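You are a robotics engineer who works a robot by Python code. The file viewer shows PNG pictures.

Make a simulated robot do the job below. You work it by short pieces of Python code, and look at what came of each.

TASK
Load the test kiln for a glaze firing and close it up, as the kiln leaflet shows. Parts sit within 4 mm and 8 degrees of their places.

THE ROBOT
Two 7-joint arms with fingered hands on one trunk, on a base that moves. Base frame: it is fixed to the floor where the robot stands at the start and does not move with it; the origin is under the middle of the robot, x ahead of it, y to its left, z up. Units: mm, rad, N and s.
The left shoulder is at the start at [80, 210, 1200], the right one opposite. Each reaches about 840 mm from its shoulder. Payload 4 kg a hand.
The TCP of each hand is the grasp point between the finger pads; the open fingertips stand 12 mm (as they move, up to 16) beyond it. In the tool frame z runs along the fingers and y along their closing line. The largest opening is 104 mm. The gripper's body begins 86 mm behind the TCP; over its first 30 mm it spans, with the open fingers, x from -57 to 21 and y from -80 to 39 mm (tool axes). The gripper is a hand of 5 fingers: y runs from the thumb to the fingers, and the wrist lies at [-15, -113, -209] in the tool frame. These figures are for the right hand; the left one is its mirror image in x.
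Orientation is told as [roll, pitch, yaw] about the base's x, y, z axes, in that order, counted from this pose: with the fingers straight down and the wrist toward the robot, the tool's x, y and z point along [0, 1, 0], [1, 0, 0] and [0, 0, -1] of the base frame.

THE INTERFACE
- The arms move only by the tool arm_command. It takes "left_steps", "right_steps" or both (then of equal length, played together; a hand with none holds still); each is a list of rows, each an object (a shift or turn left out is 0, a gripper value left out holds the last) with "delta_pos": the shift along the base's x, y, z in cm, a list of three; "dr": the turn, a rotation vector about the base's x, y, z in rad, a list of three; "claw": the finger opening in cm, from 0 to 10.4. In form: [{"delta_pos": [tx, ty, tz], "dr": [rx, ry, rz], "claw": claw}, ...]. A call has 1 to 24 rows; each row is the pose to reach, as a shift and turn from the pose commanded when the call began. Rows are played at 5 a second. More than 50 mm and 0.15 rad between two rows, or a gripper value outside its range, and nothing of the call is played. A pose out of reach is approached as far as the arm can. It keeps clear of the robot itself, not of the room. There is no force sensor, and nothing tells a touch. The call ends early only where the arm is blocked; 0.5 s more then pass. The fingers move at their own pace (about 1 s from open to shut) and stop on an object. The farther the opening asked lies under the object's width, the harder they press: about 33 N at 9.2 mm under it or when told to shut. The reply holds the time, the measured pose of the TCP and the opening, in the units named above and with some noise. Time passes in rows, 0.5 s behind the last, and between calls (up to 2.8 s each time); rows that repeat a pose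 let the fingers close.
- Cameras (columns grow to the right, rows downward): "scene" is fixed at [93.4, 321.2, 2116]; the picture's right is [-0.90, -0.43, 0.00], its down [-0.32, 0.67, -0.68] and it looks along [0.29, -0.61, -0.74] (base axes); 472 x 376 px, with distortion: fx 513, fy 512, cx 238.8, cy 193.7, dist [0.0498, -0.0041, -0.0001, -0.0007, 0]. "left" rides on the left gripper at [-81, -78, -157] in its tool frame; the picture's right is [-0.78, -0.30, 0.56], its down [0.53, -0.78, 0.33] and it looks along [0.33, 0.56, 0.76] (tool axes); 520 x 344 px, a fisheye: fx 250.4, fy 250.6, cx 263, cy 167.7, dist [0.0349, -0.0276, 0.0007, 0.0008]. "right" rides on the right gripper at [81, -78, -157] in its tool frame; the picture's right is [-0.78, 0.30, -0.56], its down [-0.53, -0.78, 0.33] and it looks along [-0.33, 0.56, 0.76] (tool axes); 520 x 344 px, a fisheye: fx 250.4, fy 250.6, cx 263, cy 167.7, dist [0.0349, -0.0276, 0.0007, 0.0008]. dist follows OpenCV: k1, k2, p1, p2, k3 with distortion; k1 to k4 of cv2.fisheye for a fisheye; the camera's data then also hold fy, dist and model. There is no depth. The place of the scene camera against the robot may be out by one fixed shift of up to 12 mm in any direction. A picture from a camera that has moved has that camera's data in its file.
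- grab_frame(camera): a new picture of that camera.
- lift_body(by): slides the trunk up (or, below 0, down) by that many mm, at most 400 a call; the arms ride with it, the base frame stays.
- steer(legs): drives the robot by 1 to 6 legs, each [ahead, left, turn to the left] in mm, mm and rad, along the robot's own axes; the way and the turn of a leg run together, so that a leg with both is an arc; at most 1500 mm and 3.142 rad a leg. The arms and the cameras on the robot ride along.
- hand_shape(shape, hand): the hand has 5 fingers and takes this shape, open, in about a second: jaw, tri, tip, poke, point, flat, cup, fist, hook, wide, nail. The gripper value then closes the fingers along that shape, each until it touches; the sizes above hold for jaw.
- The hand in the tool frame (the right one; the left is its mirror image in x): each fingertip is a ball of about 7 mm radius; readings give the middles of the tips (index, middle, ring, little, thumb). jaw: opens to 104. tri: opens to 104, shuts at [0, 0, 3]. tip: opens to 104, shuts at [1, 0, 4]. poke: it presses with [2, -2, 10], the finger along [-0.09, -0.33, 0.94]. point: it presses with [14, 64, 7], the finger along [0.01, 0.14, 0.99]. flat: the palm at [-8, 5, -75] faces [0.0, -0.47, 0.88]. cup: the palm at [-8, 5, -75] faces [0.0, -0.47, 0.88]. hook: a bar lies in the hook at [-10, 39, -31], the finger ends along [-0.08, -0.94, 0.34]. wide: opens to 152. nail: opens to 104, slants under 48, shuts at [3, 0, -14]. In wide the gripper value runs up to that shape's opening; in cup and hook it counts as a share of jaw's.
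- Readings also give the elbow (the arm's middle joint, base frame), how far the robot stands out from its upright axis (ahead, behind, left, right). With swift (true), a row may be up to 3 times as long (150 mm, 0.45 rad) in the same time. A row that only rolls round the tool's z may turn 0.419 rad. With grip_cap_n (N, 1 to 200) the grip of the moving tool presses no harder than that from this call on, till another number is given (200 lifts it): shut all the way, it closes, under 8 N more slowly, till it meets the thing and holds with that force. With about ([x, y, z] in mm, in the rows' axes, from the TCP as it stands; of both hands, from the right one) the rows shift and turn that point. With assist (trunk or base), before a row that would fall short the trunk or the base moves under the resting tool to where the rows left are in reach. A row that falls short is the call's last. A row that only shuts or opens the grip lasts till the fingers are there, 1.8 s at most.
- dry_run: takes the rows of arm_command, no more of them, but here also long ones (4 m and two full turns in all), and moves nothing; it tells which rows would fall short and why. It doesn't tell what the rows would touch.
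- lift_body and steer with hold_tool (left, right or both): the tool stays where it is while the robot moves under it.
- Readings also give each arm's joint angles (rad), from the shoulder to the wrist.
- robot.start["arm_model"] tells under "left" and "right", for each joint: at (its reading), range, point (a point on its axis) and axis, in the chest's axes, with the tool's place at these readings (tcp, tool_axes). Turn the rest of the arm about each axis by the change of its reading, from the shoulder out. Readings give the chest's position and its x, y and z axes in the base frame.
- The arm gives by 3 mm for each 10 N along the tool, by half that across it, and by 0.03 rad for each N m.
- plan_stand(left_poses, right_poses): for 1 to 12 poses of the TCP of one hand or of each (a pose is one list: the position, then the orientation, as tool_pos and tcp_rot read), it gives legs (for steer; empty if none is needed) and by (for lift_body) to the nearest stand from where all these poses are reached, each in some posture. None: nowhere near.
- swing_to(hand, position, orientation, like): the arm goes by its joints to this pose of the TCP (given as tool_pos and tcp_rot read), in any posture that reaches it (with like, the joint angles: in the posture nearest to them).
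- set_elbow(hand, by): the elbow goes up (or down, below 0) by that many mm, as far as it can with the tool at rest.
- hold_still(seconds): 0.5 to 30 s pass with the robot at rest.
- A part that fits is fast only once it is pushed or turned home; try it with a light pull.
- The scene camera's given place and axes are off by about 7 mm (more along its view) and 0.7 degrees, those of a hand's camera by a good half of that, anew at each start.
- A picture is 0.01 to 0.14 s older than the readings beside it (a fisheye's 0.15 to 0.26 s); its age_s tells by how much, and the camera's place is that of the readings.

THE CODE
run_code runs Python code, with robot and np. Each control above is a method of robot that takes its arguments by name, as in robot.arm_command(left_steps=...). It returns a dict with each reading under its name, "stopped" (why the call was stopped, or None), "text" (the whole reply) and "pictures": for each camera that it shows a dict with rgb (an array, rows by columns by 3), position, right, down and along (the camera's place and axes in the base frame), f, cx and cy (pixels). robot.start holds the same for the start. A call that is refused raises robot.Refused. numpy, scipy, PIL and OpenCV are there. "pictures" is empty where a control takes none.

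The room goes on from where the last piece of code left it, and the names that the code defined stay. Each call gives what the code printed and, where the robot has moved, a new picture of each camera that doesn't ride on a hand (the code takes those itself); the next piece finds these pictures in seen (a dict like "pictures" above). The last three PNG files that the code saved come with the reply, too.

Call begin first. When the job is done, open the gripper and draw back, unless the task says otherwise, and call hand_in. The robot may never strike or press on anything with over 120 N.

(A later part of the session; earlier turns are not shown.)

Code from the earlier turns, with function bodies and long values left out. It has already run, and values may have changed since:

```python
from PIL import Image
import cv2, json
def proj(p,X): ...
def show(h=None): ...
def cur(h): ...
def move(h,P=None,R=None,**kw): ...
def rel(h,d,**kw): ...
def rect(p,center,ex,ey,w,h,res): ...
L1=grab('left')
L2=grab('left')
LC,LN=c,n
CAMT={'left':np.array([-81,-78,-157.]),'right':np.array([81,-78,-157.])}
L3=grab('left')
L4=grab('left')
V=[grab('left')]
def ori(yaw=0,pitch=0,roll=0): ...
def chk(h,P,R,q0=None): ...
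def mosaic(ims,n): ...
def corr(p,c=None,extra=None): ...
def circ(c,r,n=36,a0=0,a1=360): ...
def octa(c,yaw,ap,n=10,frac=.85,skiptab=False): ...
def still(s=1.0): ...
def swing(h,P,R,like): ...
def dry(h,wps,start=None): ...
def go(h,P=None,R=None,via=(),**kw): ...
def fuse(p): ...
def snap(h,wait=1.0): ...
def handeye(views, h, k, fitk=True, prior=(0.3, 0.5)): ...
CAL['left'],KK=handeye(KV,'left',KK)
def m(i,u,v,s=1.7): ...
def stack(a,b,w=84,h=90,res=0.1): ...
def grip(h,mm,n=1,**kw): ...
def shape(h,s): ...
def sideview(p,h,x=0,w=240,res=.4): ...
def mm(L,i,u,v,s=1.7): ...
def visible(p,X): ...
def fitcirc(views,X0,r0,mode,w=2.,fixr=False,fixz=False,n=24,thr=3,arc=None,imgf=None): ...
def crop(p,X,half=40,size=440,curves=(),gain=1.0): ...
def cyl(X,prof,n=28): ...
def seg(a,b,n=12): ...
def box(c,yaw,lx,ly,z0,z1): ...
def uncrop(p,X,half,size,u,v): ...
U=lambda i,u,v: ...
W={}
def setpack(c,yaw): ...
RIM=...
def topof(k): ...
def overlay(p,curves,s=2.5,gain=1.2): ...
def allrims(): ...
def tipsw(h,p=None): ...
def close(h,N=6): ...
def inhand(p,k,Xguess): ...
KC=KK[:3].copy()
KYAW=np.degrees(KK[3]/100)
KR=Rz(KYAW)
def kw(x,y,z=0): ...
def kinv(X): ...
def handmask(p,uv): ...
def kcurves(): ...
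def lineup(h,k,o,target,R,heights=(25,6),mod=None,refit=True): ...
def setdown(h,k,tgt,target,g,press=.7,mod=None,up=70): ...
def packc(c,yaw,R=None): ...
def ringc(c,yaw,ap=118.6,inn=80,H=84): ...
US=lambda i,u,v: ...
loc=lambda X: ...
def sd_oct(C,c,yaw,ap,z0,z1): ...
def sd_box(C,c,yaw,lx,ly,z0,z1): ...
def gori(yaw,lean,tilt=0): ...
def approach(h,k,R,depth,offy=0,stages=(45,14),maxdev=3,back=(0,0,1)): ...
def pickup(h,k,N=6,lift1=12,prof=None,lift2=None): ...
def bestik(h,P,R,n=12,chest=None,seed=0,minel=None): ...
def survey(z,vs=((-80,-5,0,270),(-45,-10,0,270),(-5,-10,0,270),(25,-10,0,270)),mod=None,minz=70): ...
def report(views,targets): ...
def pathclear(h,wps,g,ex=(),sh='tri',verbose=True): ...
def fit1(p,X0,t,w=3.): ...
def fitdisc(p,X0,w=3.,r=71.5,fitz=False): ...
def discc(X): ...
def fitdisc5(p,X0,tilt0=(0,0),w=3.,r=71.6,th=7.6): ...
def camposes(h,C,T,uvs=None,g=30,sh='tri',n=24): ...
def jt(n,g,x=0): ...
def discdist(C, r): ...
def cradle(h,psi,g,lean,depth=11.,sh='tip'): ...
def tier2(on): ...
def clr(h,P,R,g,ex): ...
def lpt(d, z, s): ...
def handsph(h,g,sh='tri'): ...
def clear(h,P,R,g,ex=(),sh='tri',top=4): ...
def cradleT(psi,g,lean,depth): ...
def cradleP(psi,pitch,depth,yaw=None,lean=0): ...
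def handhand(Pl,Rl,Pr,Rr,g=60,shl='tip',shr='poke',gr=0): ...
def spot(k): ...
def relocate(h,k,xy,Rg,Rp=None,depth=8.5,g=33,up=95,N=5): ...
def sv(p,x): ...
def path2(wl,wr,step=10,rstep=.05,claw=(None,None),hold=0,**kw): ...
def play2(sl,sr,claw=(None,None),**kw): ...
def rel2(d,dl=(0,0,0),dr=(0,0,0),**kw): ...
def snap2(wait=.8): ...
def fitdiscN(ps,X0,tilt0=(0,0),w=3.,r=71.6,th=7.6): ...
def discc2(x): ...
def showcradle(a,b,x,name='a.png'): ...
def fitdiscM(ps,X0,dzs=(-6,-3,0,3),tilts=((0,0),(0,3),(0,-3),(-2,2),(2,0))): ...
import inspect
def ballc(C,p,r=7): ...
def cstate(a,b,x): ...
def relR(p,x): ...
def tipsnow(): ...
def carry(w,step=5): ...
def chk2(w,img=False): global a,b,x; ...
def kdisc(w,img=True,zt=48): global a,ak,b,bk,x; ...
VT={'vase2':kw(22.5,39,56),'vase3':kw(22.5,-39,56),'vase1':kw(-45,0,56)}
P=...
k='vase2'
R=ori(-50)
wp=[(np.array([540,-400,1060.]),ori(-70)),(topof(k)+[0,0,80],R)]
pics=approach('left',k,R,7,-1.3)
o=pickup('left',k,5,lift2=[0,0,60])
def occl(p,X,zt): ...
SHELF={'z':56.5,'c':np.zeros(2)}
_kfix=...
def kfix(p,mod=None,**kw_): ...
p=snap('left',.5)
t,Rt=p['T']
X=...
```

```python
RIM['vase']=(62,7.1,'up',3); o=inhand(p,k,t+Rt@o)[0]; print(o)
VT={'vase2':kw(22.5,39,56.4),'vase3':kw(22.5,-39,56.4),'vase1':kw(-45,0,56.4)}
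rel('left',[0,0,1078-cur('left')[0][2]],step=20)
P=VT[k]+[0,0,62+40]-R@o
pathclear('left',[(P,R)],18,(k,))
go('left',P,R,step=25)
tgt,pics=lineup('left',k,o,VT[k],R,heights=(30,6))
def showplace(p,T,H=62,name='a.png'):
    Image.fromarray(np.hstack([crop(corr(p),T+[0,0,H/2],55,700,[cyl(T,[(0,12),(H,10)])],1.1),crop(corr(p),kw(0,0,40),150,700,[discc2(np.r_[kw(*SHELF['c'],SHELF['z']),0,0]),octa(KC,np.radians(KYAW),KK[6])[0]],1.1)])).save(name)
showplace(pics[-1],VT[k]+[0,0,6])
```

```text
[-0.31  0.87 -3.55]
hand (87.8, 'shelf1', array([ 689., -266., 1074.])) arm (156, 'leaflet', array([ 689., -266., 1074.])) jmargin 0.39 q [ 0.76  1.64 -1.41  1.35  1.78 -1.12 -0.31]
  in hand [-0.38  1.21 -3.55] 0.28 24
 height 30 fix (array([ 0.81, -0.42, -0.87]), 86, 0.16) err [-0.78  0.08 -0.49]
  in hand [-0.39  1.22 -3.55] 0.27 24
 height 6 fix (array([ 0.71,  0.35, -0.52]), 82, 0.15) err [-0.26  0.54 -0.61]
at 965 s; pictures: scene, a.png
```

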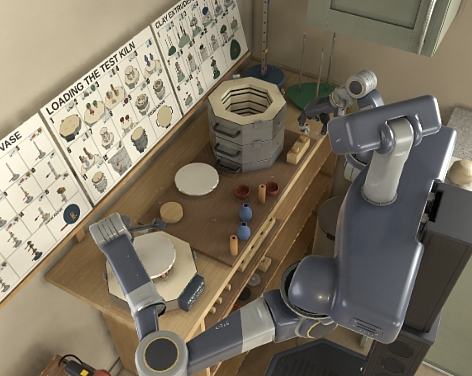

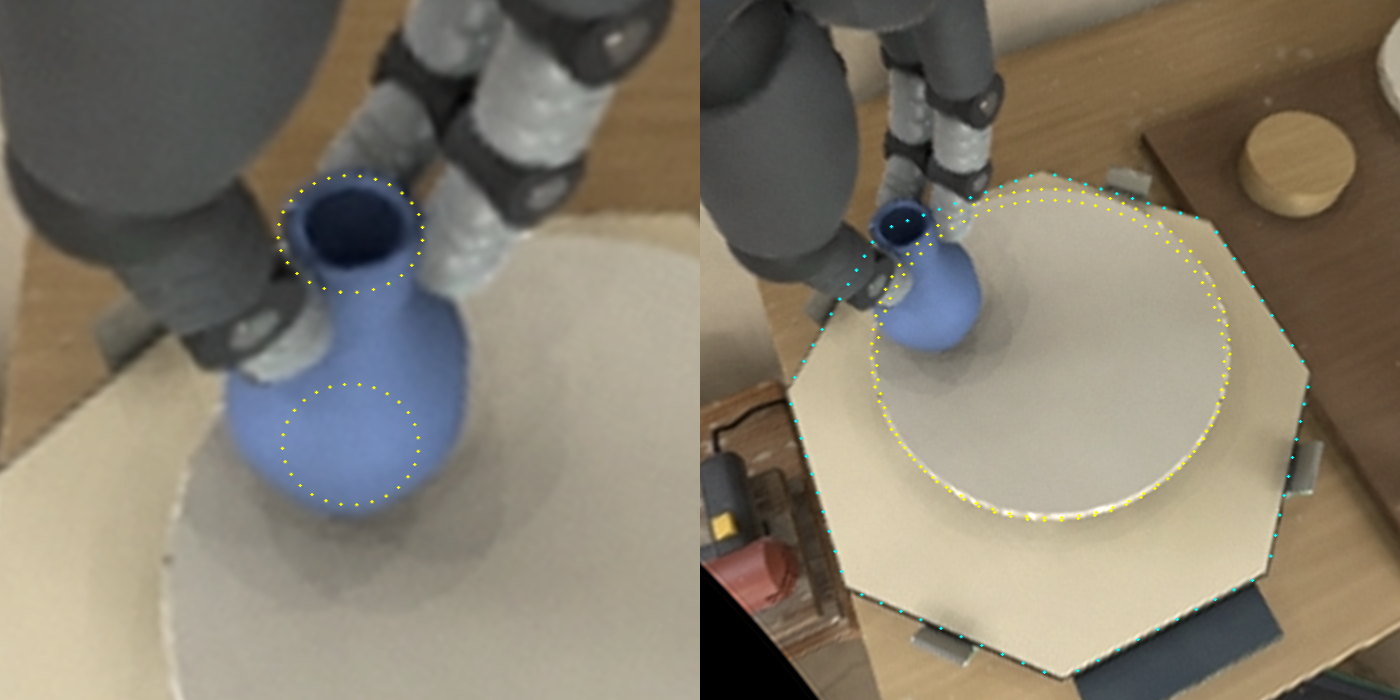

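```python
p1,p2=setdown('left',k,tgt,VT[k],31,press=.7,up=70)
showplace(p2,VT[k])
```

```text
released: off [-0.27  1.61  0.  ] 0.18 24 gap 29.8
clear: off [-0.01  1.42  0.  ] 0.2 24
at 972 s; pictures: scene, a.png
```

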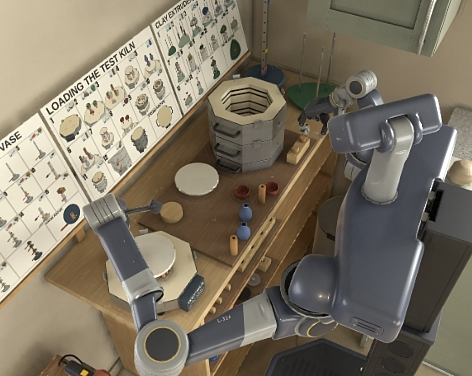

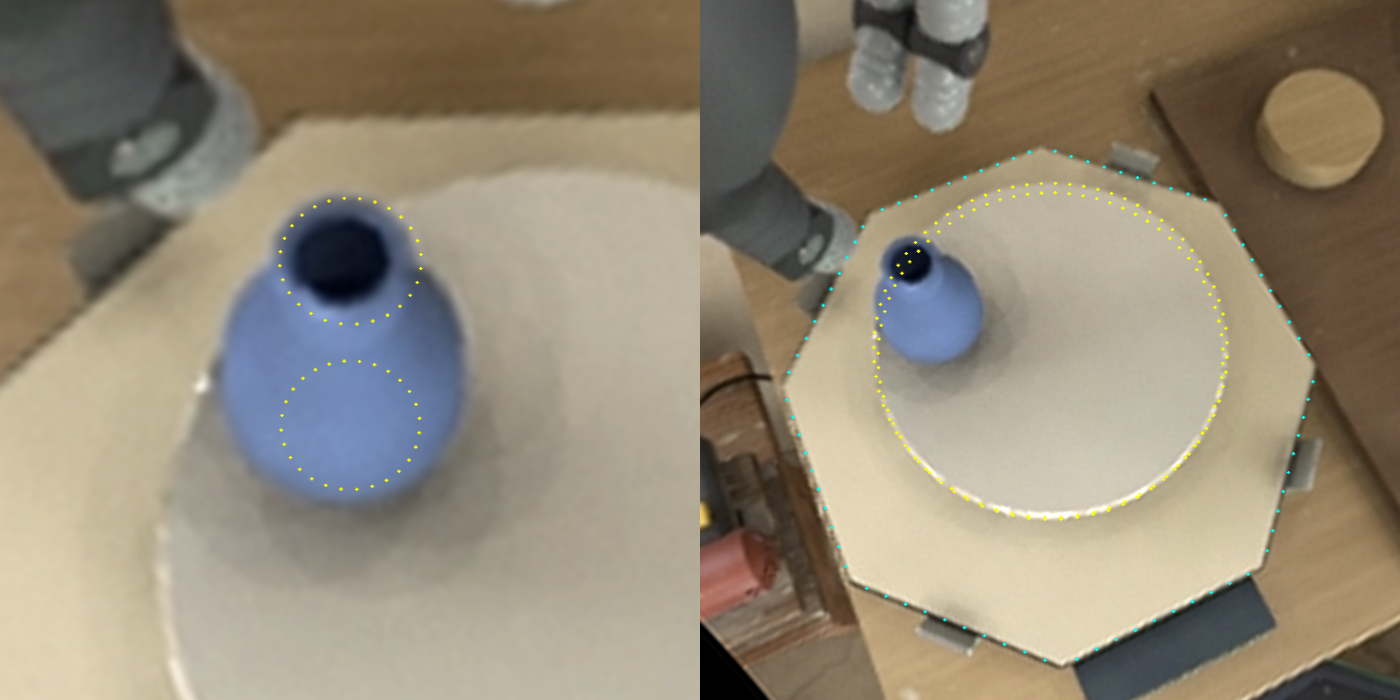

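```python
def fetch(h,k,R,g,depth,zt=1085,via=()):
    grip(h,g)
    P0=cur(h)[0]; up=topof(k)+[0,0,80]
    wp=[(np.r_[P0[:2],max(P0[2],zt)],cur(h)[1])]+list(via)+[(np.r_[up[:2],max(zt-30,up[2])],R),(up,R)]
    w1,w2=pathclear(h,wp,g); assert w1[0]>12 and w2[0]>10
    go(h,*wp[-1],via=wp[:-1])
    pics=approach(h,k,R,depth,-1.3)
    Image.fromarray(mosaic([crop(corr(q),topof(k)-[0,0,20],55,600,[allrims()],1.3) for q in (pics[0],pics[-1])],2)).save('a.png')
k='vase3'; R=ori(-40)
print(clear('left',VT[k]+[0,0,58],R,31,(k,)))
fetch('left',k,R,31,7)
```

```text
[(47.6, 'shelf1'), (48.7, 'vase2'), (61.5, 'postC'), (64.8, 'postE')]
hand (54.4, 'vase2', array([ 680., -283., 1100.])) arm (164, 'leaflet', array([ 688., -266., 1103.])) jmargin 0.3 q [-0.18  1.76 -1.79  1.5   1.19 -1.04  1.16]
 stage 45 part [-0.74  0.2   0.  ] 0.17 24 err [-1.84 -0.64 -0.79]
 stage 14 part [-0.56 -0.27  0.  ] 0.19 24 err [-0.37 -0.34 -1.11]
 stage 0 part [0.   0.42 0.  ] 0.12 23 err [-0.07  0.07 -0.22]
at 981 s; pictures: scene, a.png
```

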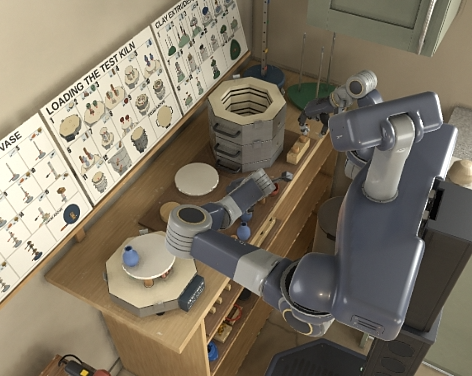

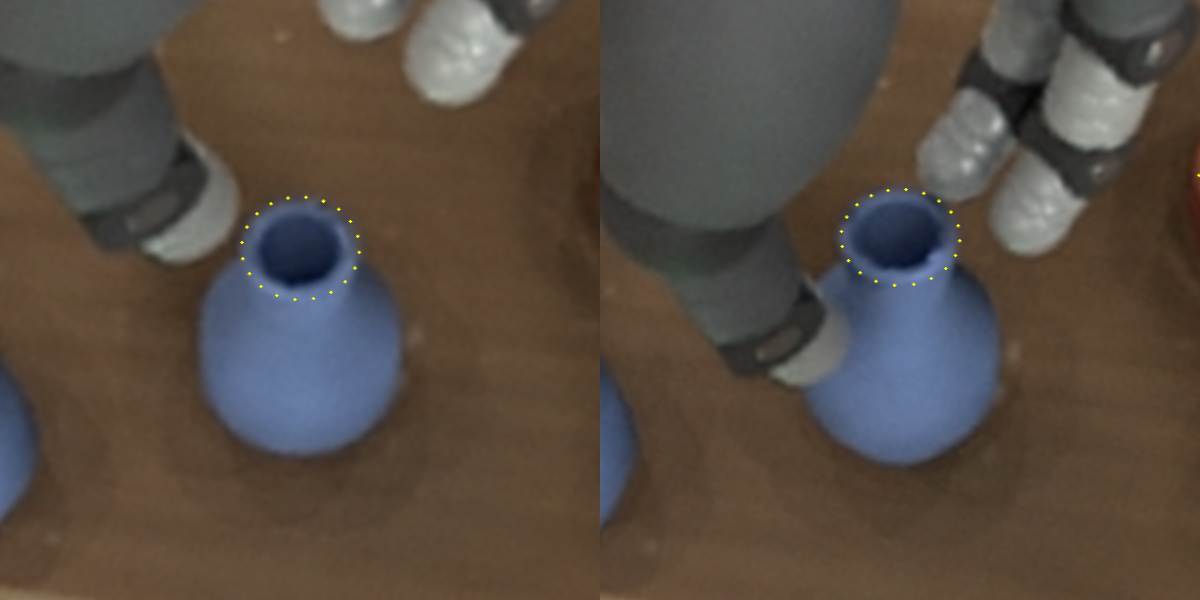

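```python
def bring(h,k,o,T,R,zfoot,g=18,via=(),hts=(30,6)):
    H=RIM[W[k][1]][0]; P0,R0_=cur(h); zt=zfoot+H+o[2]
    Pt=np.array(T)+[0,0,H]-R@o
    wp=[(np.r_[P0[:2],zt],R0_)]+list(via)+[(np.r_[Pt[:2],zt],R)]
    w1,w2=pathclear(h,wp+[(Pt,R)],g,(k,)); assert w1[0]>5 and w2[0]>5
    go(h,*wp[-1],via=wp[:-1],step=25)
    tgt,pics=lineup(h,k,o,T,R,heights=hts); showplace(pics[-1],np.array(T)+[0,0,hts[-1]],H); return tgt
o=pickup('left',k,5,lift2=[0,0,70])
assert np.hypot(*o[:2])<3
tgt=bring('left',k,o,VT[k],R,1016)
```

```text
gap 11.2 [[-9.0, 10.0, 4.3], [7.8, 11.7, 3.4], [24.7, -5.8, -62.1], [35.8, -7.1, -67.0], [0.0, -17.2, 3.0]]
[ 0.02 -2.44 -3.53] [-0.78  1.12  0.  ] 0.17 23
[ 0.34 -1.89 -3.53] 0.22 24 gap 12.0
hand (47.8, 'shelf1', array([ 685., -346., 1034.])) arm (154, 'leaflet', array([ 685., -346., 1034.])) jmargin 0.28 q [ 0.6   1.68 -1.6   1.45  1.57 -0.92  0.19]
  in hand [ 0.87 -1.5  -3.54] 0.3 24
 height 30 fix (array([ 1.02, -0.72, -0.15]), 65, 0.13) err [-1.4   0.27 -0.88]
  in hand [ 0.35 -1.93 -3.53] 0.18 24
 height 6 fix (array([ 0.85, -0.13,  0.43]), 53, 0.09) err [-0.34  0.15 -0.72]
at 995 s; pictures: scene, a.png
```

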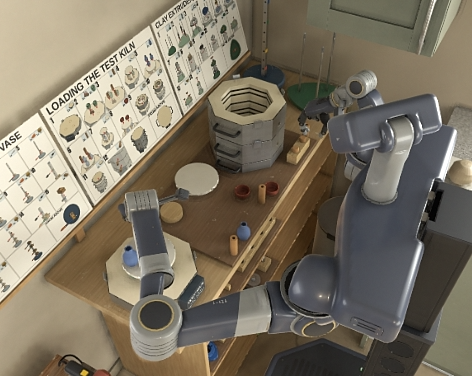

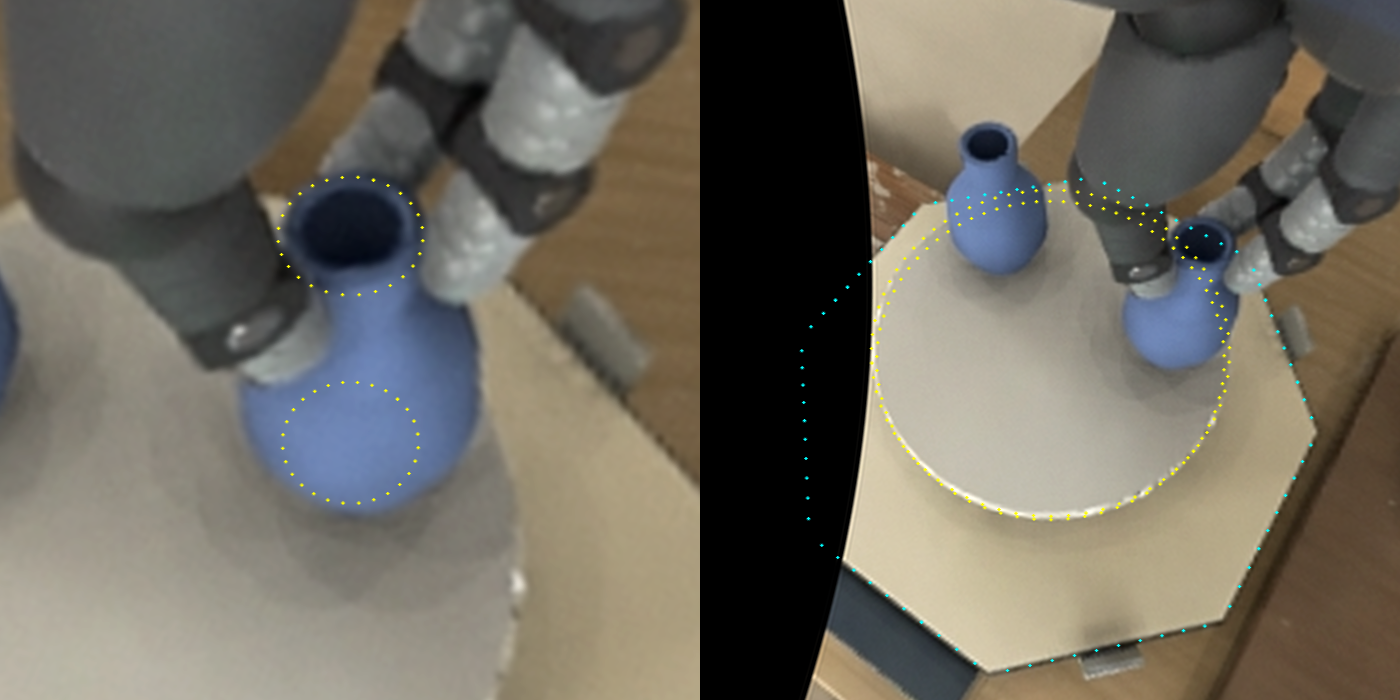

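```python
def camex(h,X):
    P,R=cur(h); d=np.array(X)-(P+R@CAMT[h]); e=np.cross(d,[0,0,1.]); e/=np.linalg.norm(e); f=np.cross([0,0,1.],e); return e,f
ex,ef=camex('left',VT[k]); print(ex,ef)
tgt=tgt-ex*2.2; move('left',tgt+[0,0,5],R,step=3)
p1,p2=setdown('left',k,tgt,VT[k],31,press=.7,up=70)
showplace(p2,VT[k],name='b.png')
k='vase1'; R=ori(-40)
print(clear('left',VT[k]+[0,0,58],R,31,(k,)))
fetch('left',k,R,31,7)
```

```text
[ 0.12 -0.99  0.  ] [ 0.99  0.12 -0.  ]
released: off [-0.6   2.03  0.  ] 0.3 24 gap 30.1
clear: off [-1.04  2.25  0.  ] 0.17 24
[(23.3, 'vase3'), (44.2, 'vase2'), (47.6, 'shelf1'), (57.6, 'postC')]
hand (52.1, 'vase3', array([ 671., -357., 1099.])) arm (169, 'parts', array([ 496., -547., 1004.])) jmargin 0.26 q [ 0.04  1.81 -1.78  1.8   1.13 -1.04  1.27]
 stage 45 part [-0.44 -1.15  0.  ] 0.07 24 err [-0.89 -0.49  0.38]
 stage 14 part [0.67 0.26 0.  ] 0.17 24 err [ 0.23 -0.36 -0.84]
 stage 0 part [-0.75 -0.42  0.  ] 0.19 24 err [-0.39 -0.03 -0.02]
at 1011 s; pictures: scene, b.png, a.png
```

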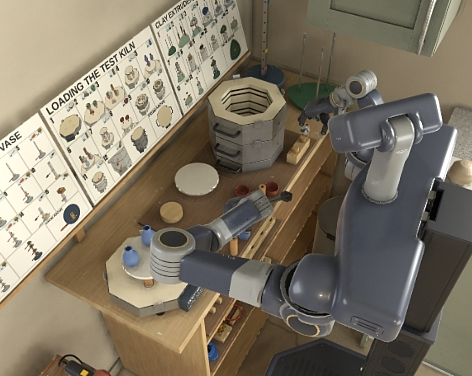

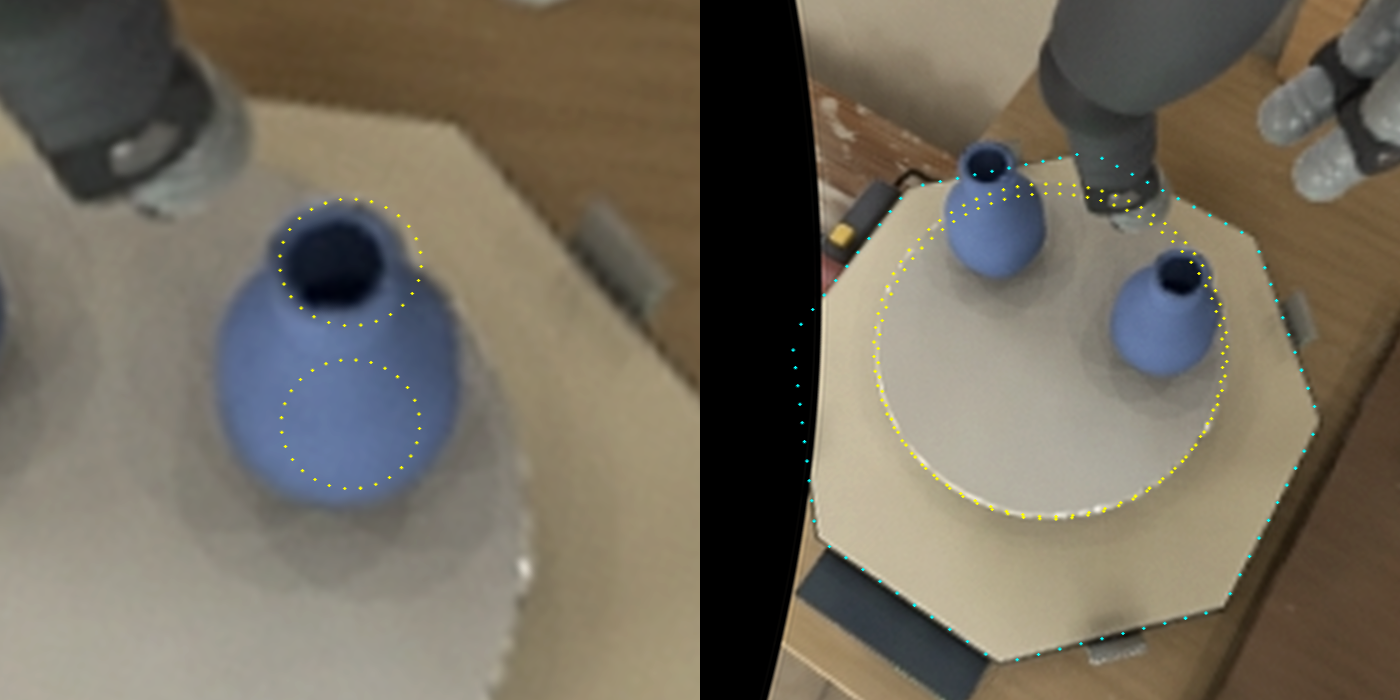

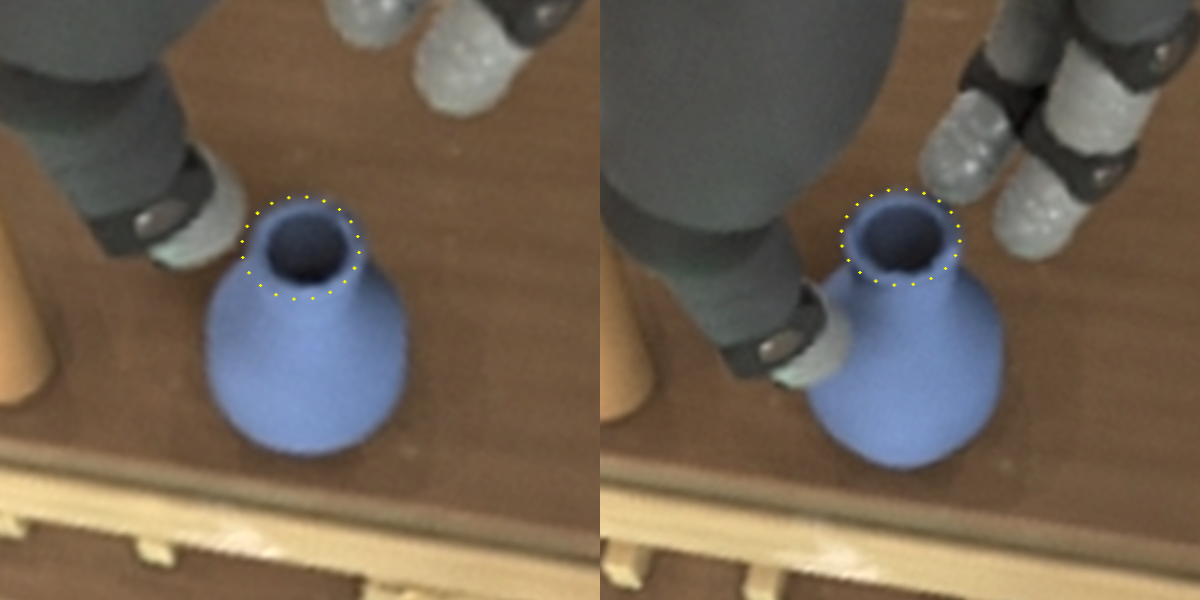

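```python
o=pickup('left',k,5,lift2=[0,0,70])
assert np.hypot(*o[:2])<3
tgt=bring('left',k,o,VT[k],R,1016)
```

```text
gap 10.7 [[-9.4, 10.4, 4.2], [9.3, 11.8, 4.1], [25.3, -6.6, -63.6], [36.0, -6.6, -68.5], [0.5, -14.8, 2.9]]
[ 0.15 -0.57 -3.73] [ 0.26 -0.74  0.  ] 0.29 24
[ 0.21 -0.63 -3.73] 0.18 24 gap 10.8
hand (27.4, 'vase3', array([ 620., -302., 1034.])) arm (185, 'parts', array([ 496., -548., 1020.])) jmargin 0.26 q [ 0.85  1.66 -1.54  1.75  1.52 -0.96  0.24]
  in hand [ 0.15 -0.78 -3.73] 0.19 21
 height 30 fix (array([-0.32, -0.21, -0.49]), 55, 0.15) err [-0.83  0.   -0.98]
  in hand [ 0.23 -0.66 -3.73] 0.3 23
 height 6 fix (array([ 0.29,  0.2 , -0.02]), 53, 0.18) err [-0.24 -0.43  0.4 ]
at 1024 s; pictures: scene, a.png
```

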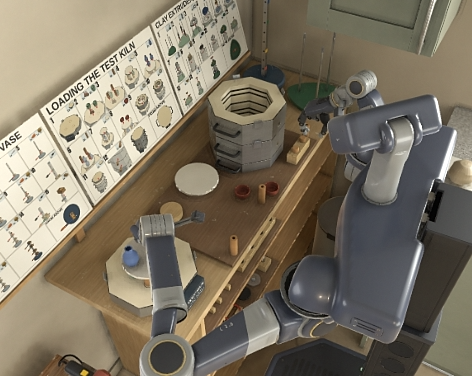

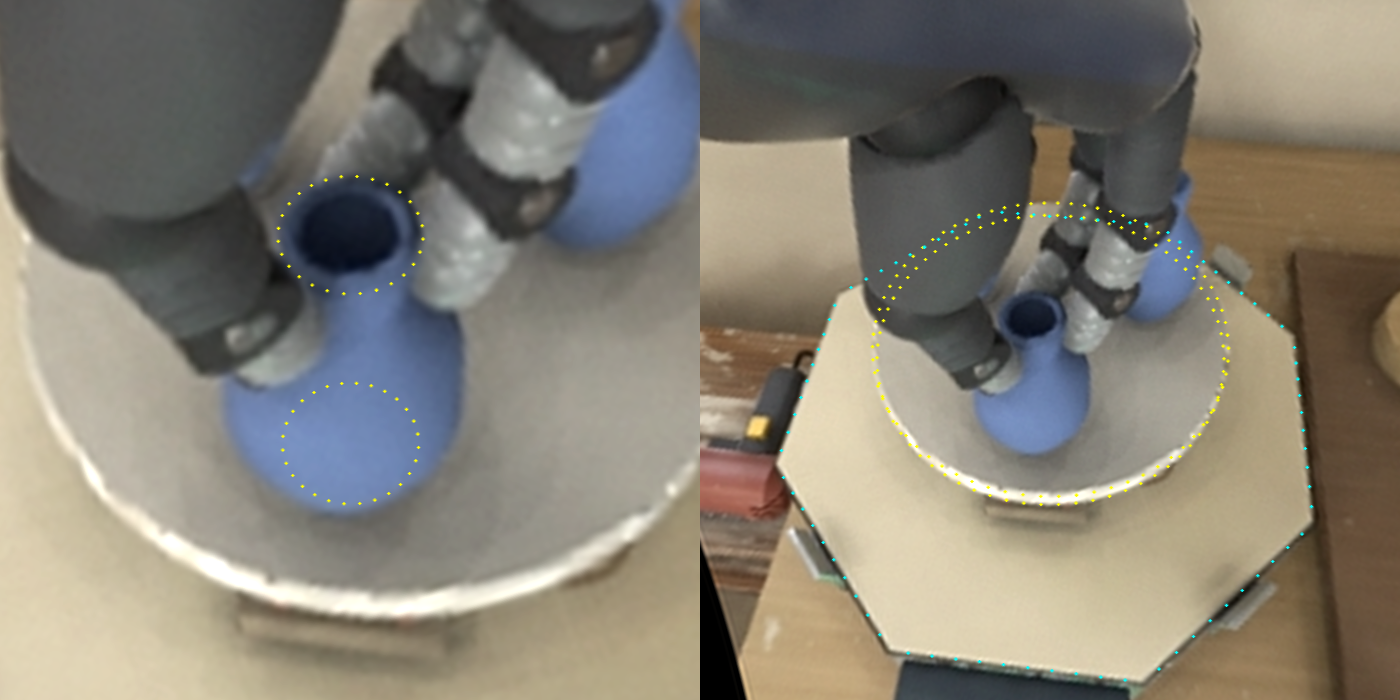

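```python
p1,p2=setdown('left',k,tgt,VT[k],31,press=.7,up=70)
vs=survey(90,vs=((-80,-5,0,270),(-45,-10,0,270),(-5,-10,0,270)),minz=90)
print([v['fix'] for v in vs])
def report(views,targets):
    cs=[corr(p) for p in views]
    for k,T in targets.items():
        t=W[k][1]; H,r,md,thr=RIM[t]; T=np.array(T); 
        x,e,n=fitcirc(cs,W[k][0]+[0,0,H],r,md,w=3,thr=thr)
        print(k,'off',(KR.T@(x[:3]-T-[0,0,H])).round(1),'r',x[3].round(1),e,n)
        if n>=2 and e<.5: W[k][0][:2]=x[:2]
report(vs,VT)
Image.fromarray(mosaic([crop(corr(p),kw(0,0,70),130,520,[allrims()],1.1) for p in vs],3)).save('a.png')
```

```text
released: off [0.58 0.99 0.  ] 0.16 24 gap 32.2
clear: off [0.48 0.93 0.  ] 0.24 24
[(array([-0.05, -0.53, -0.22]), 96, 0.17), (array([ 0.85, -0.34, -0.11]), 95, 0.18), (array([ 0.66,  0.39, -0.3 ]), 81, 0.15)]
vase2 off [-0.3  1.2  0.3] r 6.9 0.17 3
vase3 off [-1.4  2.1  0.5] r 6.9 0.07 3
vase1 off [ 0.6  0.5 -0.1] r 7.0 0.13 3
at 1039 s; pictures: scene, a.png
```

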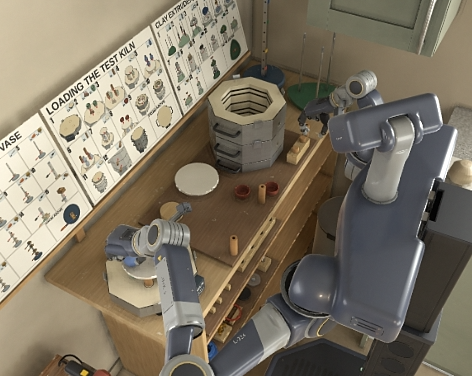

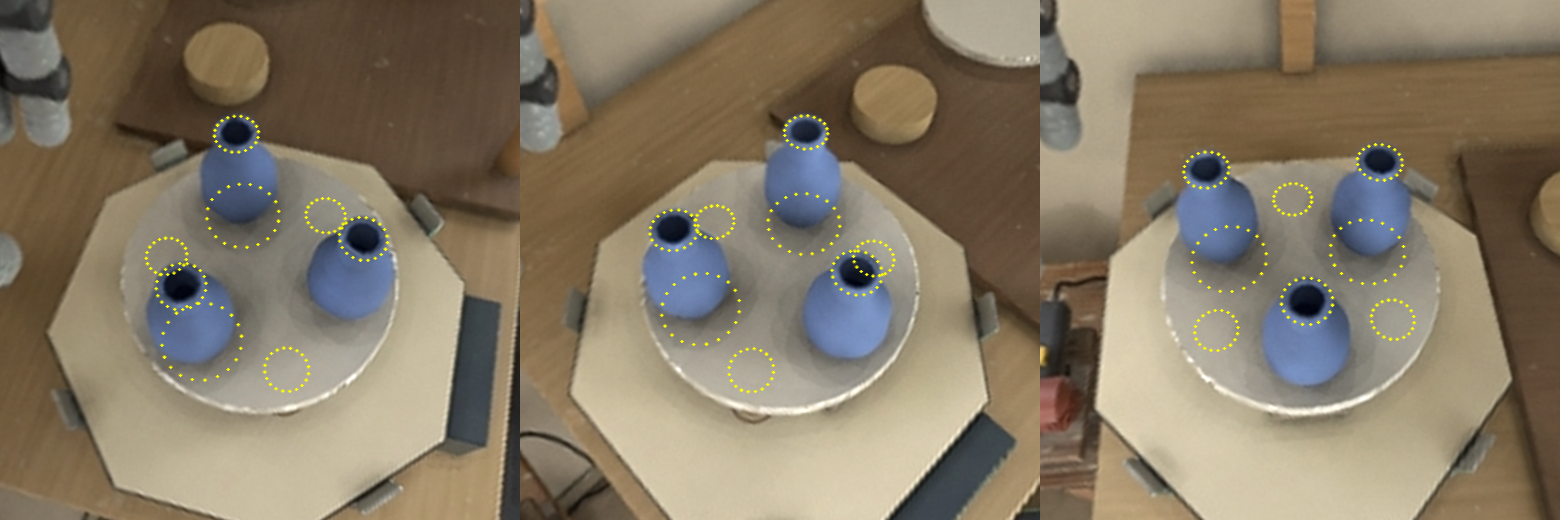

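```python
def trim(h,k,T,R,g,depth,N=5,press=.7):
    H=RIM[W[k][1]][0]; grip(h,g)
    wp=[(topof(k)+[0,0,60],R)]; w1,w2=pathclear(h,wp+[(topof(k)+[0,0,-depth+3.3],R)],g,(k,)); assert w1[0]>5
    go(h,*wp[-1]); approach(h,k,R,depth,-1.3,stages=(14,))
    close(h,N); rel(h,[0,0,5],step=2.5); p=snap(h,.6); t,Rt=p['T']
    o=inhand(p,k,topof(k)+[0,0,5])[0]; print(o)
    tgt,pics=lineup(h,k,o,T,R,heights=(5,4))
    return setdown(h,k,tgt,T,g,press=press,up=70)
p1,p2=trim('left','vase3',VT['vase3'],ori(-40),31,7)
showplace(p2,VT['vase3'])
```

```text
hand (28.2, 'vase1', array([ 683., -343., 1034.])) arm (157, 'leaflet', array([ 683., -343., 1034.])) jmargin 0.42 q [ 0.61  1.6  -1.5   1.46  1.48 -1.    0.18]
 stage 14 part [ 0.09 -0.92  0.  ] 0.17 24 err [-1.14 -0.43 -1.02]
 stage 0 part [ 0.77 -0.12  0.  ] 0.18 24 err [ 0.71 -0.35 -0.35]
gap 11.4 [[-9.0, 10.7, 4.1], [9.0, 10.7, 4.3], [24.7, -5.4, -62.8], [37.6, -6.3, -68.9], [0.0, -16.1, 2.4]]
[-0.55 -1.28 -4.8 ]
  in hand [-0.36 -1.43 -4.8 ] 0.18 24
 height 5 fix (array([-0.6 ,  0.37, -0.03]), 52, 0.07) err [-1.49 -0.5  -0.77]
  in hand [-0.36 -1.43 -4.8 ] 0.21 24
 height 4 fix (array([1.05, 0.27, 0.01]), 54, 0.11) err [-0.32  0.26  0.06]
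released: off [0.21 1.83 0.  ] 0.22 23 gap 31.1
clear: off [-0.14  1.75  0.  ] 0.16 24
at 1058 s; pictures: scene, a.png
```

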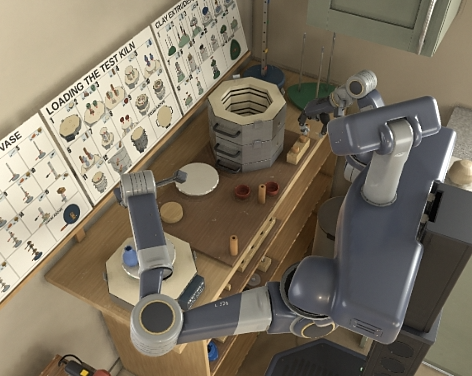

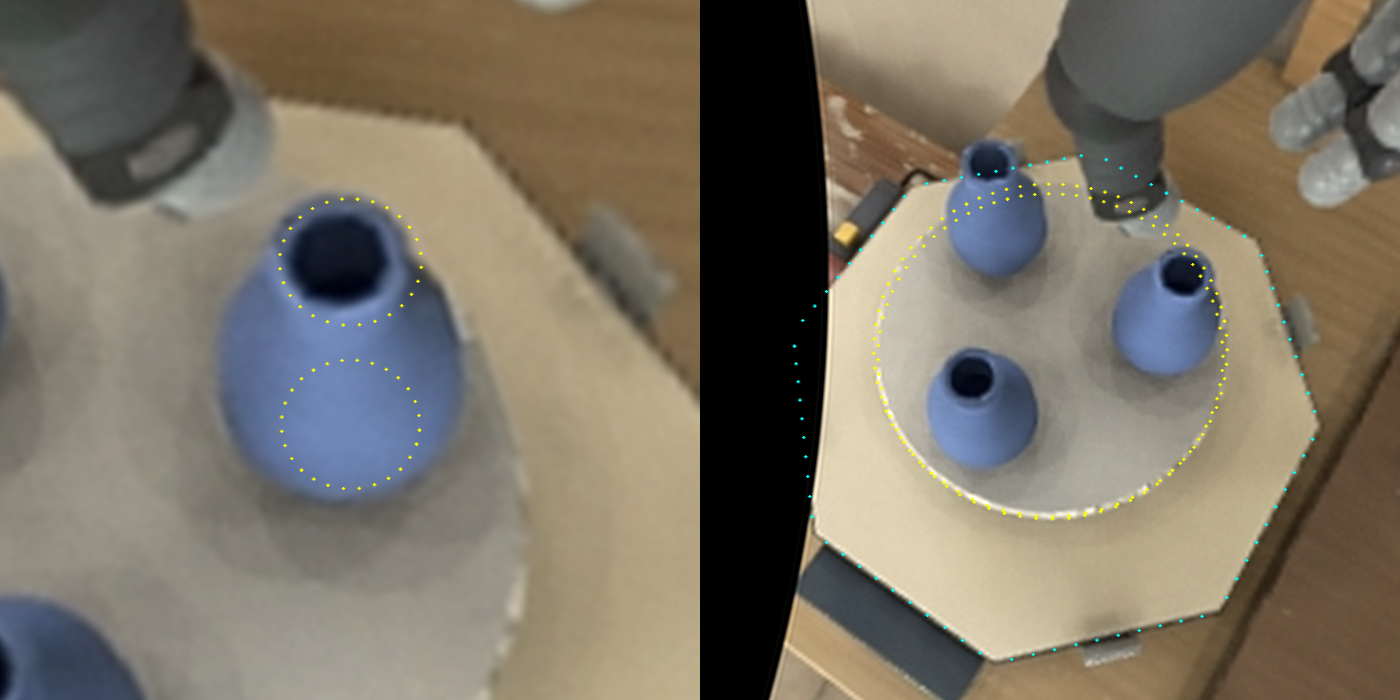

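```python
print(LC,LN); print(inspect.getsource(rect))
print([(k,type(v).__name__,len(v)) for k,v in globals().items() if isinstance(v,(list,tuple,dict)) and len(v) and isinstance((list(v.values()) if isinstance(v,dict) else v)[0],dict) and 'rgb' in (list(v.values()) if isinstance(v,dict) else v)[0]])
import os; print(os.getcwd(),sorted(os.listdir('.'))[:60])
Image.fromarray(mosaic([L1['rgb'],L2['rgb'],L3['rgb'],L4['rgb']],2)).save('a.png')
```

```text
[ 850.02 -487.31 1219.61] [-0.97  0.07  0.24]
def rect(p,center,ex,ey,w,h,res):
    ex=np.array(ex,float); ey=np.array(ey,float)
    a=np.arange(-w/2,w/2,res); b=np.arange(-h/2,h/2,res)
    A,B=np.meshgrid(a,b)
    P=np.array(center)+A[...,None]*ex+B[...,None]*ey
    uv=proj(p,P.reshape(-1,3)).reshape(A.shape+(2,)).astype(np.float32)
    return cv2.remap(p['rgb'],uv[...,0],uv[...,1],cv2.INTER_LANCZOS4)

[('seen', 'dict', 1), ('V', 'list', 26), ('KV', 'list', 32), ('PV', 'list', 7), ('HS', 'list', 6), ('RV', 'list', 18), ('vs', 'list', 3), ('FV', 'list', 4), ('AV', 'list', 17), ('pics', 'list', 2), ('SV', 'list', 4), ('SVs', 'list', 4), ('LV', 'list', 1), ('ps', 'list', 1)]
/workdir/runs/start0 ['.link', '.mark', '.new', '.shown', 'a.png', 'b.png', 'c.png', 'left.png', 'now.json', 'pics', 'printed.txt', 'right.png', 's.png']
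at 1058 s; pictures: a.png
```

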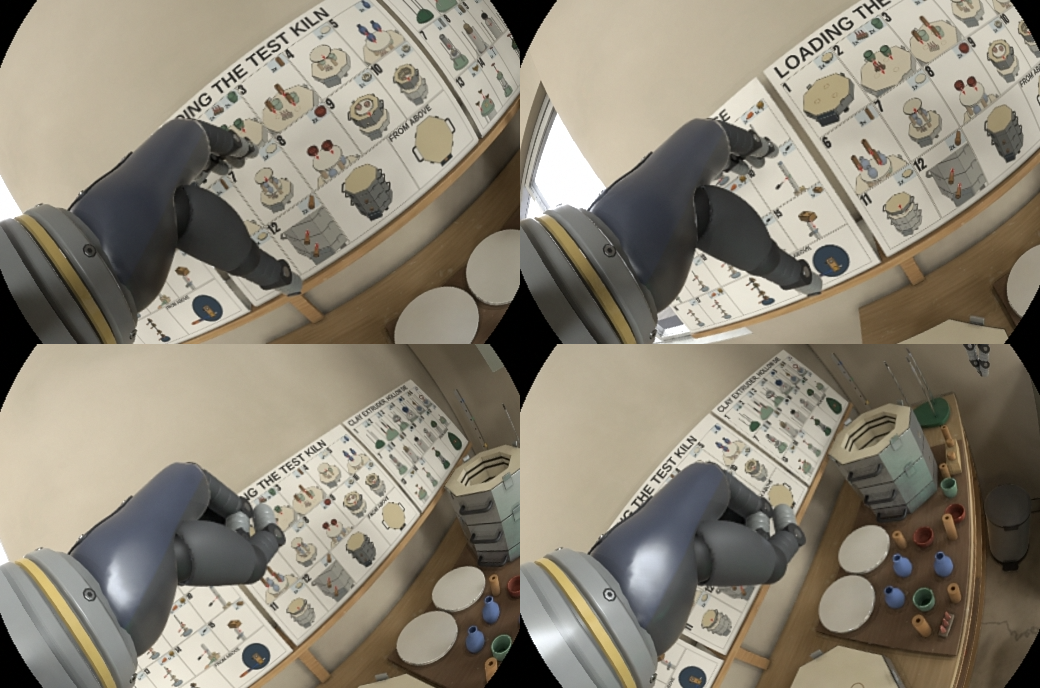

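```python
lex=np.cross([0,0,1.],LN); lex/=np.linalg.norm(lex); ley=np.cross(lex,LN)
if lex[1]>0: lex=-lex
if ley[2]>0: ley=-ley
def leaf(cx,cy,w,h,res,views=None):
    A,B=np.meshgrid(np.arange(-w/2,w/2,res)+cx,np.arange(-h/2,h/2,res)+cy); P=(LC+A[...,None]*lex+B[...,None]*ley).reshape(-1,3)
    best=np.zeros(len(P)); out=np.zeros((len(P),3),np.uint8)
    for p in (views or V):
        if 'h' not in p: p['h']='left'
        q=p; uv=proj(q,P); d=P-q['position']; D=np.linalg.norm(d,axis=1)
        xx=uv[:,0] if p['h']=='left' else 526-uv[:,0]
        ok=(xx>315)|((uv[:,1]<100)&(xx>100)); ok&=(uv[:,0]>5)&(uv[:,0]<514)&(uv[:,1]>4)&(uv[:,1]<339)&(np.hypot(uv[:,0]-263,uv[:,1]-168)<250)&(d@q['along']>0)
        sc=ok*np.abs(d@LN)/D**3
        im=cv2.remap(p['rgb'],uv[:,0].reshape(A.shape).astype(np.float32),uv[:,1].reshape(A.shape).astype(np.float32),cv2.INTER_LANCZOS4).reshape(-1,3)
        m=sc>best; out[m]=im[m]; best[m]=sc[m]
    return out.reshape(A.shape+(3,))
Image.fromarray(leaf(0,0,520,360,.36)).save('a.png')
```

```text
at 1058 s; pictures: a.png
```

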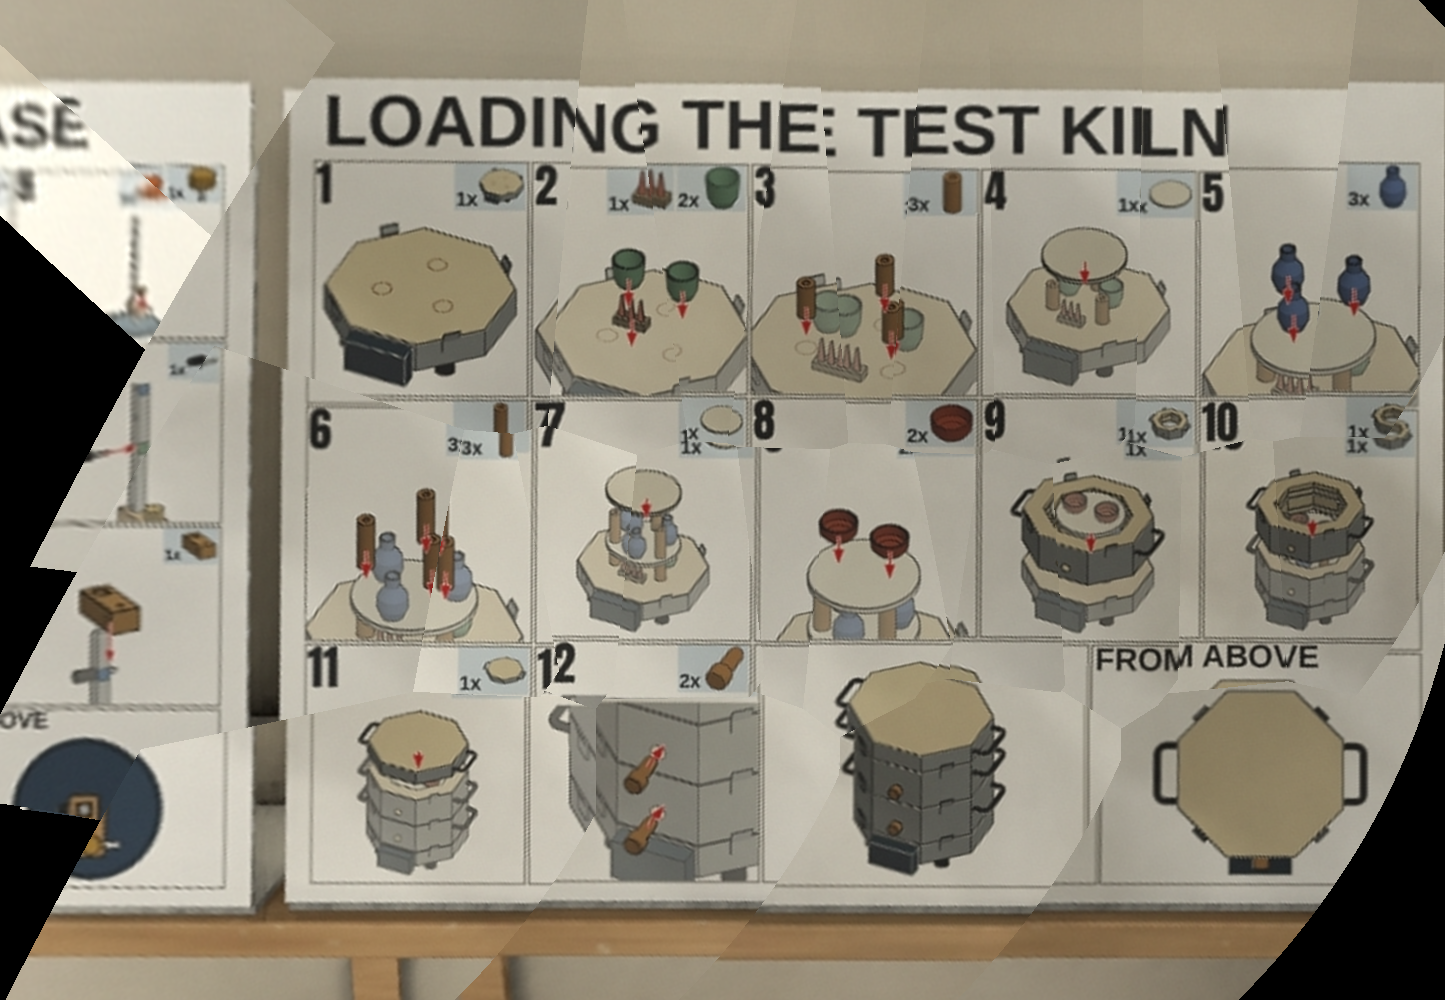

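```python
PT={'rear':kw(53,0,56.4),'FL':kw(-26.5,45.9,56.4),'FR':kw(-26.5,-45.9,56.4)}
def gpose(T,R,H=72,depth=8.5): return np.array(T)+[0,0,H-depth]-R@np.array([0,-1.3,3.3])
for nm,T in PT.items():
    for yaw in (-100,-85,-70,-50,-30,-10,10):
        R=ori(yaw); P=gpose(T,R); print(nm,yaw,clear('left',P,R,33,(),'tri',2),[float(v) for v in chk('left',P,R)[1:4]])
for nm in ('FR','rear'):
    for yaw in (-10,10,30,50,70,90):
        R=ori(yaw); P=gpose(PT[nm],R); print('R',nm,yaw,clear('right',P,R,33,(),'tri',2),bestik('right',P,R,4))
for yaw in (-45,-25,-10,10):
    R=ori(yaw); P=gpose(W['postF'][0],R); print('F',yaw,clear('right',P,R,33,('postF',),'tri',2),chk('right',P,R))
```

```text
rear -100 [(4.7, 'vase3'), (20.4, 'vase2')] [0.0, 0.0, 0.37]
rear -85 [(10.5, 'vase3'), (15.1, 'vase2')] [0.0, 0.0, 0.56]
rear -70 [(11.4, 'vase2'), (17.1, 'vase3')] [0.0, 0.0, 0.63]
rear -50 [(10.6, 'vase2'), (26.0, 'vase3')] [0.0, 0.0, 0.6]
rear -30 [(14.7, 'vase2'), (31.3, 'vase3')] [0.1, 0.0, 0.52]
rear -10 [(21.7, 'vase2'), (23.5, 'vase3')] [0.0, 0.0, 0.43]
rear 10 [(15.7, 'vase3'), (29.5, 'vase2')] [0.0, 0.0, 0.38]
FL -100 [(2.6, 'vase1'), (29.5, 'vase2')] [0.0, 0.0, 0.4]
FL -85 [(4.3, 'vase1'), (22.8, 'vase2')] [0.1, 0.0, 0.56]
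FL -70 [(9.7, 'vase1'), (16.2, 'vase2')] [0.1, 0.0, 0.67]
FL -50 [(7.6, 'vase2'), (18.5, 'vase1')] [0.0, 0.0, 0.62]
FL -30 [(2.7, 'vase2'), (27.4, 'vase1')] [0.0, 0.0, 0.52]
FL -10 [(4.9, 'vase2'), (31.1, 'vase1')] [0.0, 0.0, 0.41]
FL 10 [(2.8, 'vase2'), (23.2, 'vase1')] [0.1, 0.0, 0.34]
FR -100 [(13.8, 'vase1'), (31.4, 'vase3')] [0.0, 0.0, 0.52]
FR -85 [(10.3, 'vase1'), (30.8, 'vase3')] [0.0, 0.0, 0.66]
FR -70 [(9.5, 'vase1'), (24.1, 'vase3')] [0.1, 0.0, 0.64]
FR -50 [(12.8, 'vase1'), (15.3, 'vase3')] [0.0, 0.0, 0.57]
FR -30 [(6.8, 'vase3'), (19.5, 'vase1')] [0.0, 0.0, 0.45]
FR -10 [(3.1, 'vase3'), (27.2, 'vase1')] [0.0, 0.0, 0.37]
FR 10 [(4.5, 'vase3'), (33.5, 'vase1')] [0.0, 0.0, 0.32]
R FR -10 [(3.1, 'vase3'), (27.1, 'vase1')] (np.float64(0.44), array([-1.16,  1.14,  0.75,  1.37, -1.08, -1.57,  0.32]), array([ 285., -381., 1070.]))
R FR 10 [(4.5, 'vase3'), (33.5, 'vase1')] (np.float64(0.47), array([ 0.11,  1.69, -1.56,  1.47,  1.09, -1.36,  1.25]), array([ 485., -681., 1247.]))
R FR 30 [(3.6, 'vase3'), (24.7, 'vase1')] (np.float64(0.42), array([-1.09,  1.16,  0.88,  1.49, -0.66, -1.59, -0.49]), array([ 302., -383., 1079.]))
R FR 50 [(9.7, 'vase3'), (15.9, 'vase1')] (np.float64(0.36), array([-0.11,  1.03, -0.53,  1.43,  0.64, -1.64, -0.02]), array([ 439., -612., 1042.]))
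R FR 70 [(7.3, 'vase1'), (18.6, 'vase3')] (np.float64(0.45), array([ 0.26,  1.71, -1.6 ,  1.29,  1.86, -0.94, -0.24]), array([ 472., -726., 1253.]))
R FR 90 [(3.2, 'vase1'), (27.4, 'vase3')] (np.float64(0.67), array([ 0.18,  1.5 , -1.29,  1.1 ,  1.78, -1.28, -0.69]), array([ 482., -701., 1183.]))
R rear -10 [(21.3, 'vase2'), (23.7, 'vase3')] (np.float64(0.58), array([-0.93,  1.31,  0.68,  0.86, -1.05, -1.43,  0.52]), array([ 350., -392., 1117.]))
R rear 10 [(16.1, 'vase3'), (29.4, 'vase2')] (np.float64(0.61), array([-0.9 ,  1.26,  0.68,  0.99, -0.8 , -1.39,  0.09]), array([ 354., -401., 1104.]))
R rear 30 [(10.1, 'vase3'), (32.8, 'vase2')] (np.float64(0.6), array([-0.86,  1.28,  0.76,  1.01, -0.6 , -1.41, -0.33]), array([ 364., -406., 1109.]))
R rear 50 [(8.2, 'vase3'), (23.9, 'vase2')] (np.float64(0.56), array([-0.28,  1.22, -0.39,  0.93,  0.56, -1.45, -0.21]), array([ 458., -561., 1090.]))
R rear 70 [(11.3, 'vase3'), (15.1, 'vase2')] (np.float64(0.57), array([-0.23,  1.32, -0.48,  0.73,  0.88, -1.44, -0.6 ]), array([ 472., -573., 1119.]))
R rear 90 [(6.8, 'vase2'), (18.1, 'vase3')] (np.float64(0.34), array([-0.28,  1.48, -0.5 ,  0.38,  1.09, -1.5 , -1.06]), array([ 479., -557., 1165.]))
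F -45 [(20.0, 'plug2'), (24.0, 'block')] (array([ 1.64,  0.83, -0.93,  1.54,  0.57, -1.37,  0.21]), np.float64(0.0), np.float64(0.0), np.float64(0.23), array([ 160., -841.,  999.]), array([ 393., -971., 1138.]))
F -25 [(26.8, 'block'), (26.8, 'plug2')] (array([ 1.67,  0.87, -0.9 ,  1.44,  0.85, -1.34, -0.22]), np.float64(0.0), np.float64(0.0), np.float64(0.2), array([ 154., -849., 1008.]), array([  375., -1006.,  1138.]))
F -10 [(30.0, 'block'), (32.3, 'plug2')] (array([ 1.65,  0.92, -0.87,  1.32,  1.04, -1.37, -0.53]), np.float64(0.1), np.float64(0.0), np.float64(0.21), array([ 157., -859., 1019.]), array([  370., -1035.,  1138.]))
F 10 [(25.7, 'block'), (29.2, 'plug2')] (array([ 1.6 ,  1.02, -0.86,  1.13,  1.27, -1.47, -0.93]), np.float64(0.0), np.float64(0.0), np.float64(0.27), array([ 168., -878., 1042.]), array([  375., -1074.,  1138.]))
at 1058 s; pictures: none, as the robot has not moved
```

```python
wp=[(cur('left')[0]+[0,0,10],cur('left')[1]),(np.array([520,-130,1080.]),ori(-50))]
pathclear('left',wp,31); go('left',*wp[-1],via=wp[:-1]); grip('left',33); show('left')
k='postF'; R=ori(-25)
wp=[(topof(k)+[0,0,80],R)]; pathclear('right',wp+[(gpose(W[k][0],R),R)],33,(k,))
go('right',*wp[-1]); show('right')
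pics=approach('right',k,R,8.5,-1.3)
Image.fromarray(mosaic([crop(corr(q),topof(k)-[0,0,20],55,600,[allrims()],1.3) for q in (pics[0],pics[-1])],2)).save('a.png')
```

```text
hand (51.8, 'vase1', array([ 614., -253., 1098.])) arm (174, 'leaflet', array([ 684., -345., 1112.])) jmargin 0.42 q [ 1.45  1.49 -1.2   1.84  1.89 -1.37 -0.46]
left [ 519.4 -129.2 1082.4] [  0.2  -0.1 -50.1] gap 31.9 q [ 1.45  1.47 -1.19  1.85  1.87 -1.38 -0.47] elb [ 205.3   88.6 1176.3]
base [110.5, -420.8, -0.0] chest [111.3, -418.9, 1214.4] t 1061.1
hand (26.8, 'block', array([  484., -1040.,   929.])) arm (62, 'counter', array([ 428., -917., 1028.])) jmargin 0.04 q [ 1.67  0.88 -0.92  1.42  0.86 -1.31 -0.22]
right [  481.6 -1041.   1013.7] [  0.    0.2 -25.1] gap 31.9 q [ 1.61  1.03 -0.77  1.48  0.92 -1.54 -0.14] elb [ 166.2 -877.2 1042.7]
base [110.5, -420.8, -0.0] chest [113.1, -419.9, 1209.3] t 1062.6
 stage 45 part [-1.09  0.52  0.  ] 0.06 24 err [ 1.58 -0.37  0.15]
 stage 14 part [-0.29 -0.69  0.  ] 0.07 24 err [ 0.12 -1.22 -1.1 ]
 stage 0 part [ 0.17 -1.42  0.  ] 0.19 24 err [ 0.71 -0.4  -1.11]
at 1068 s; pictures: scene, a.png
```

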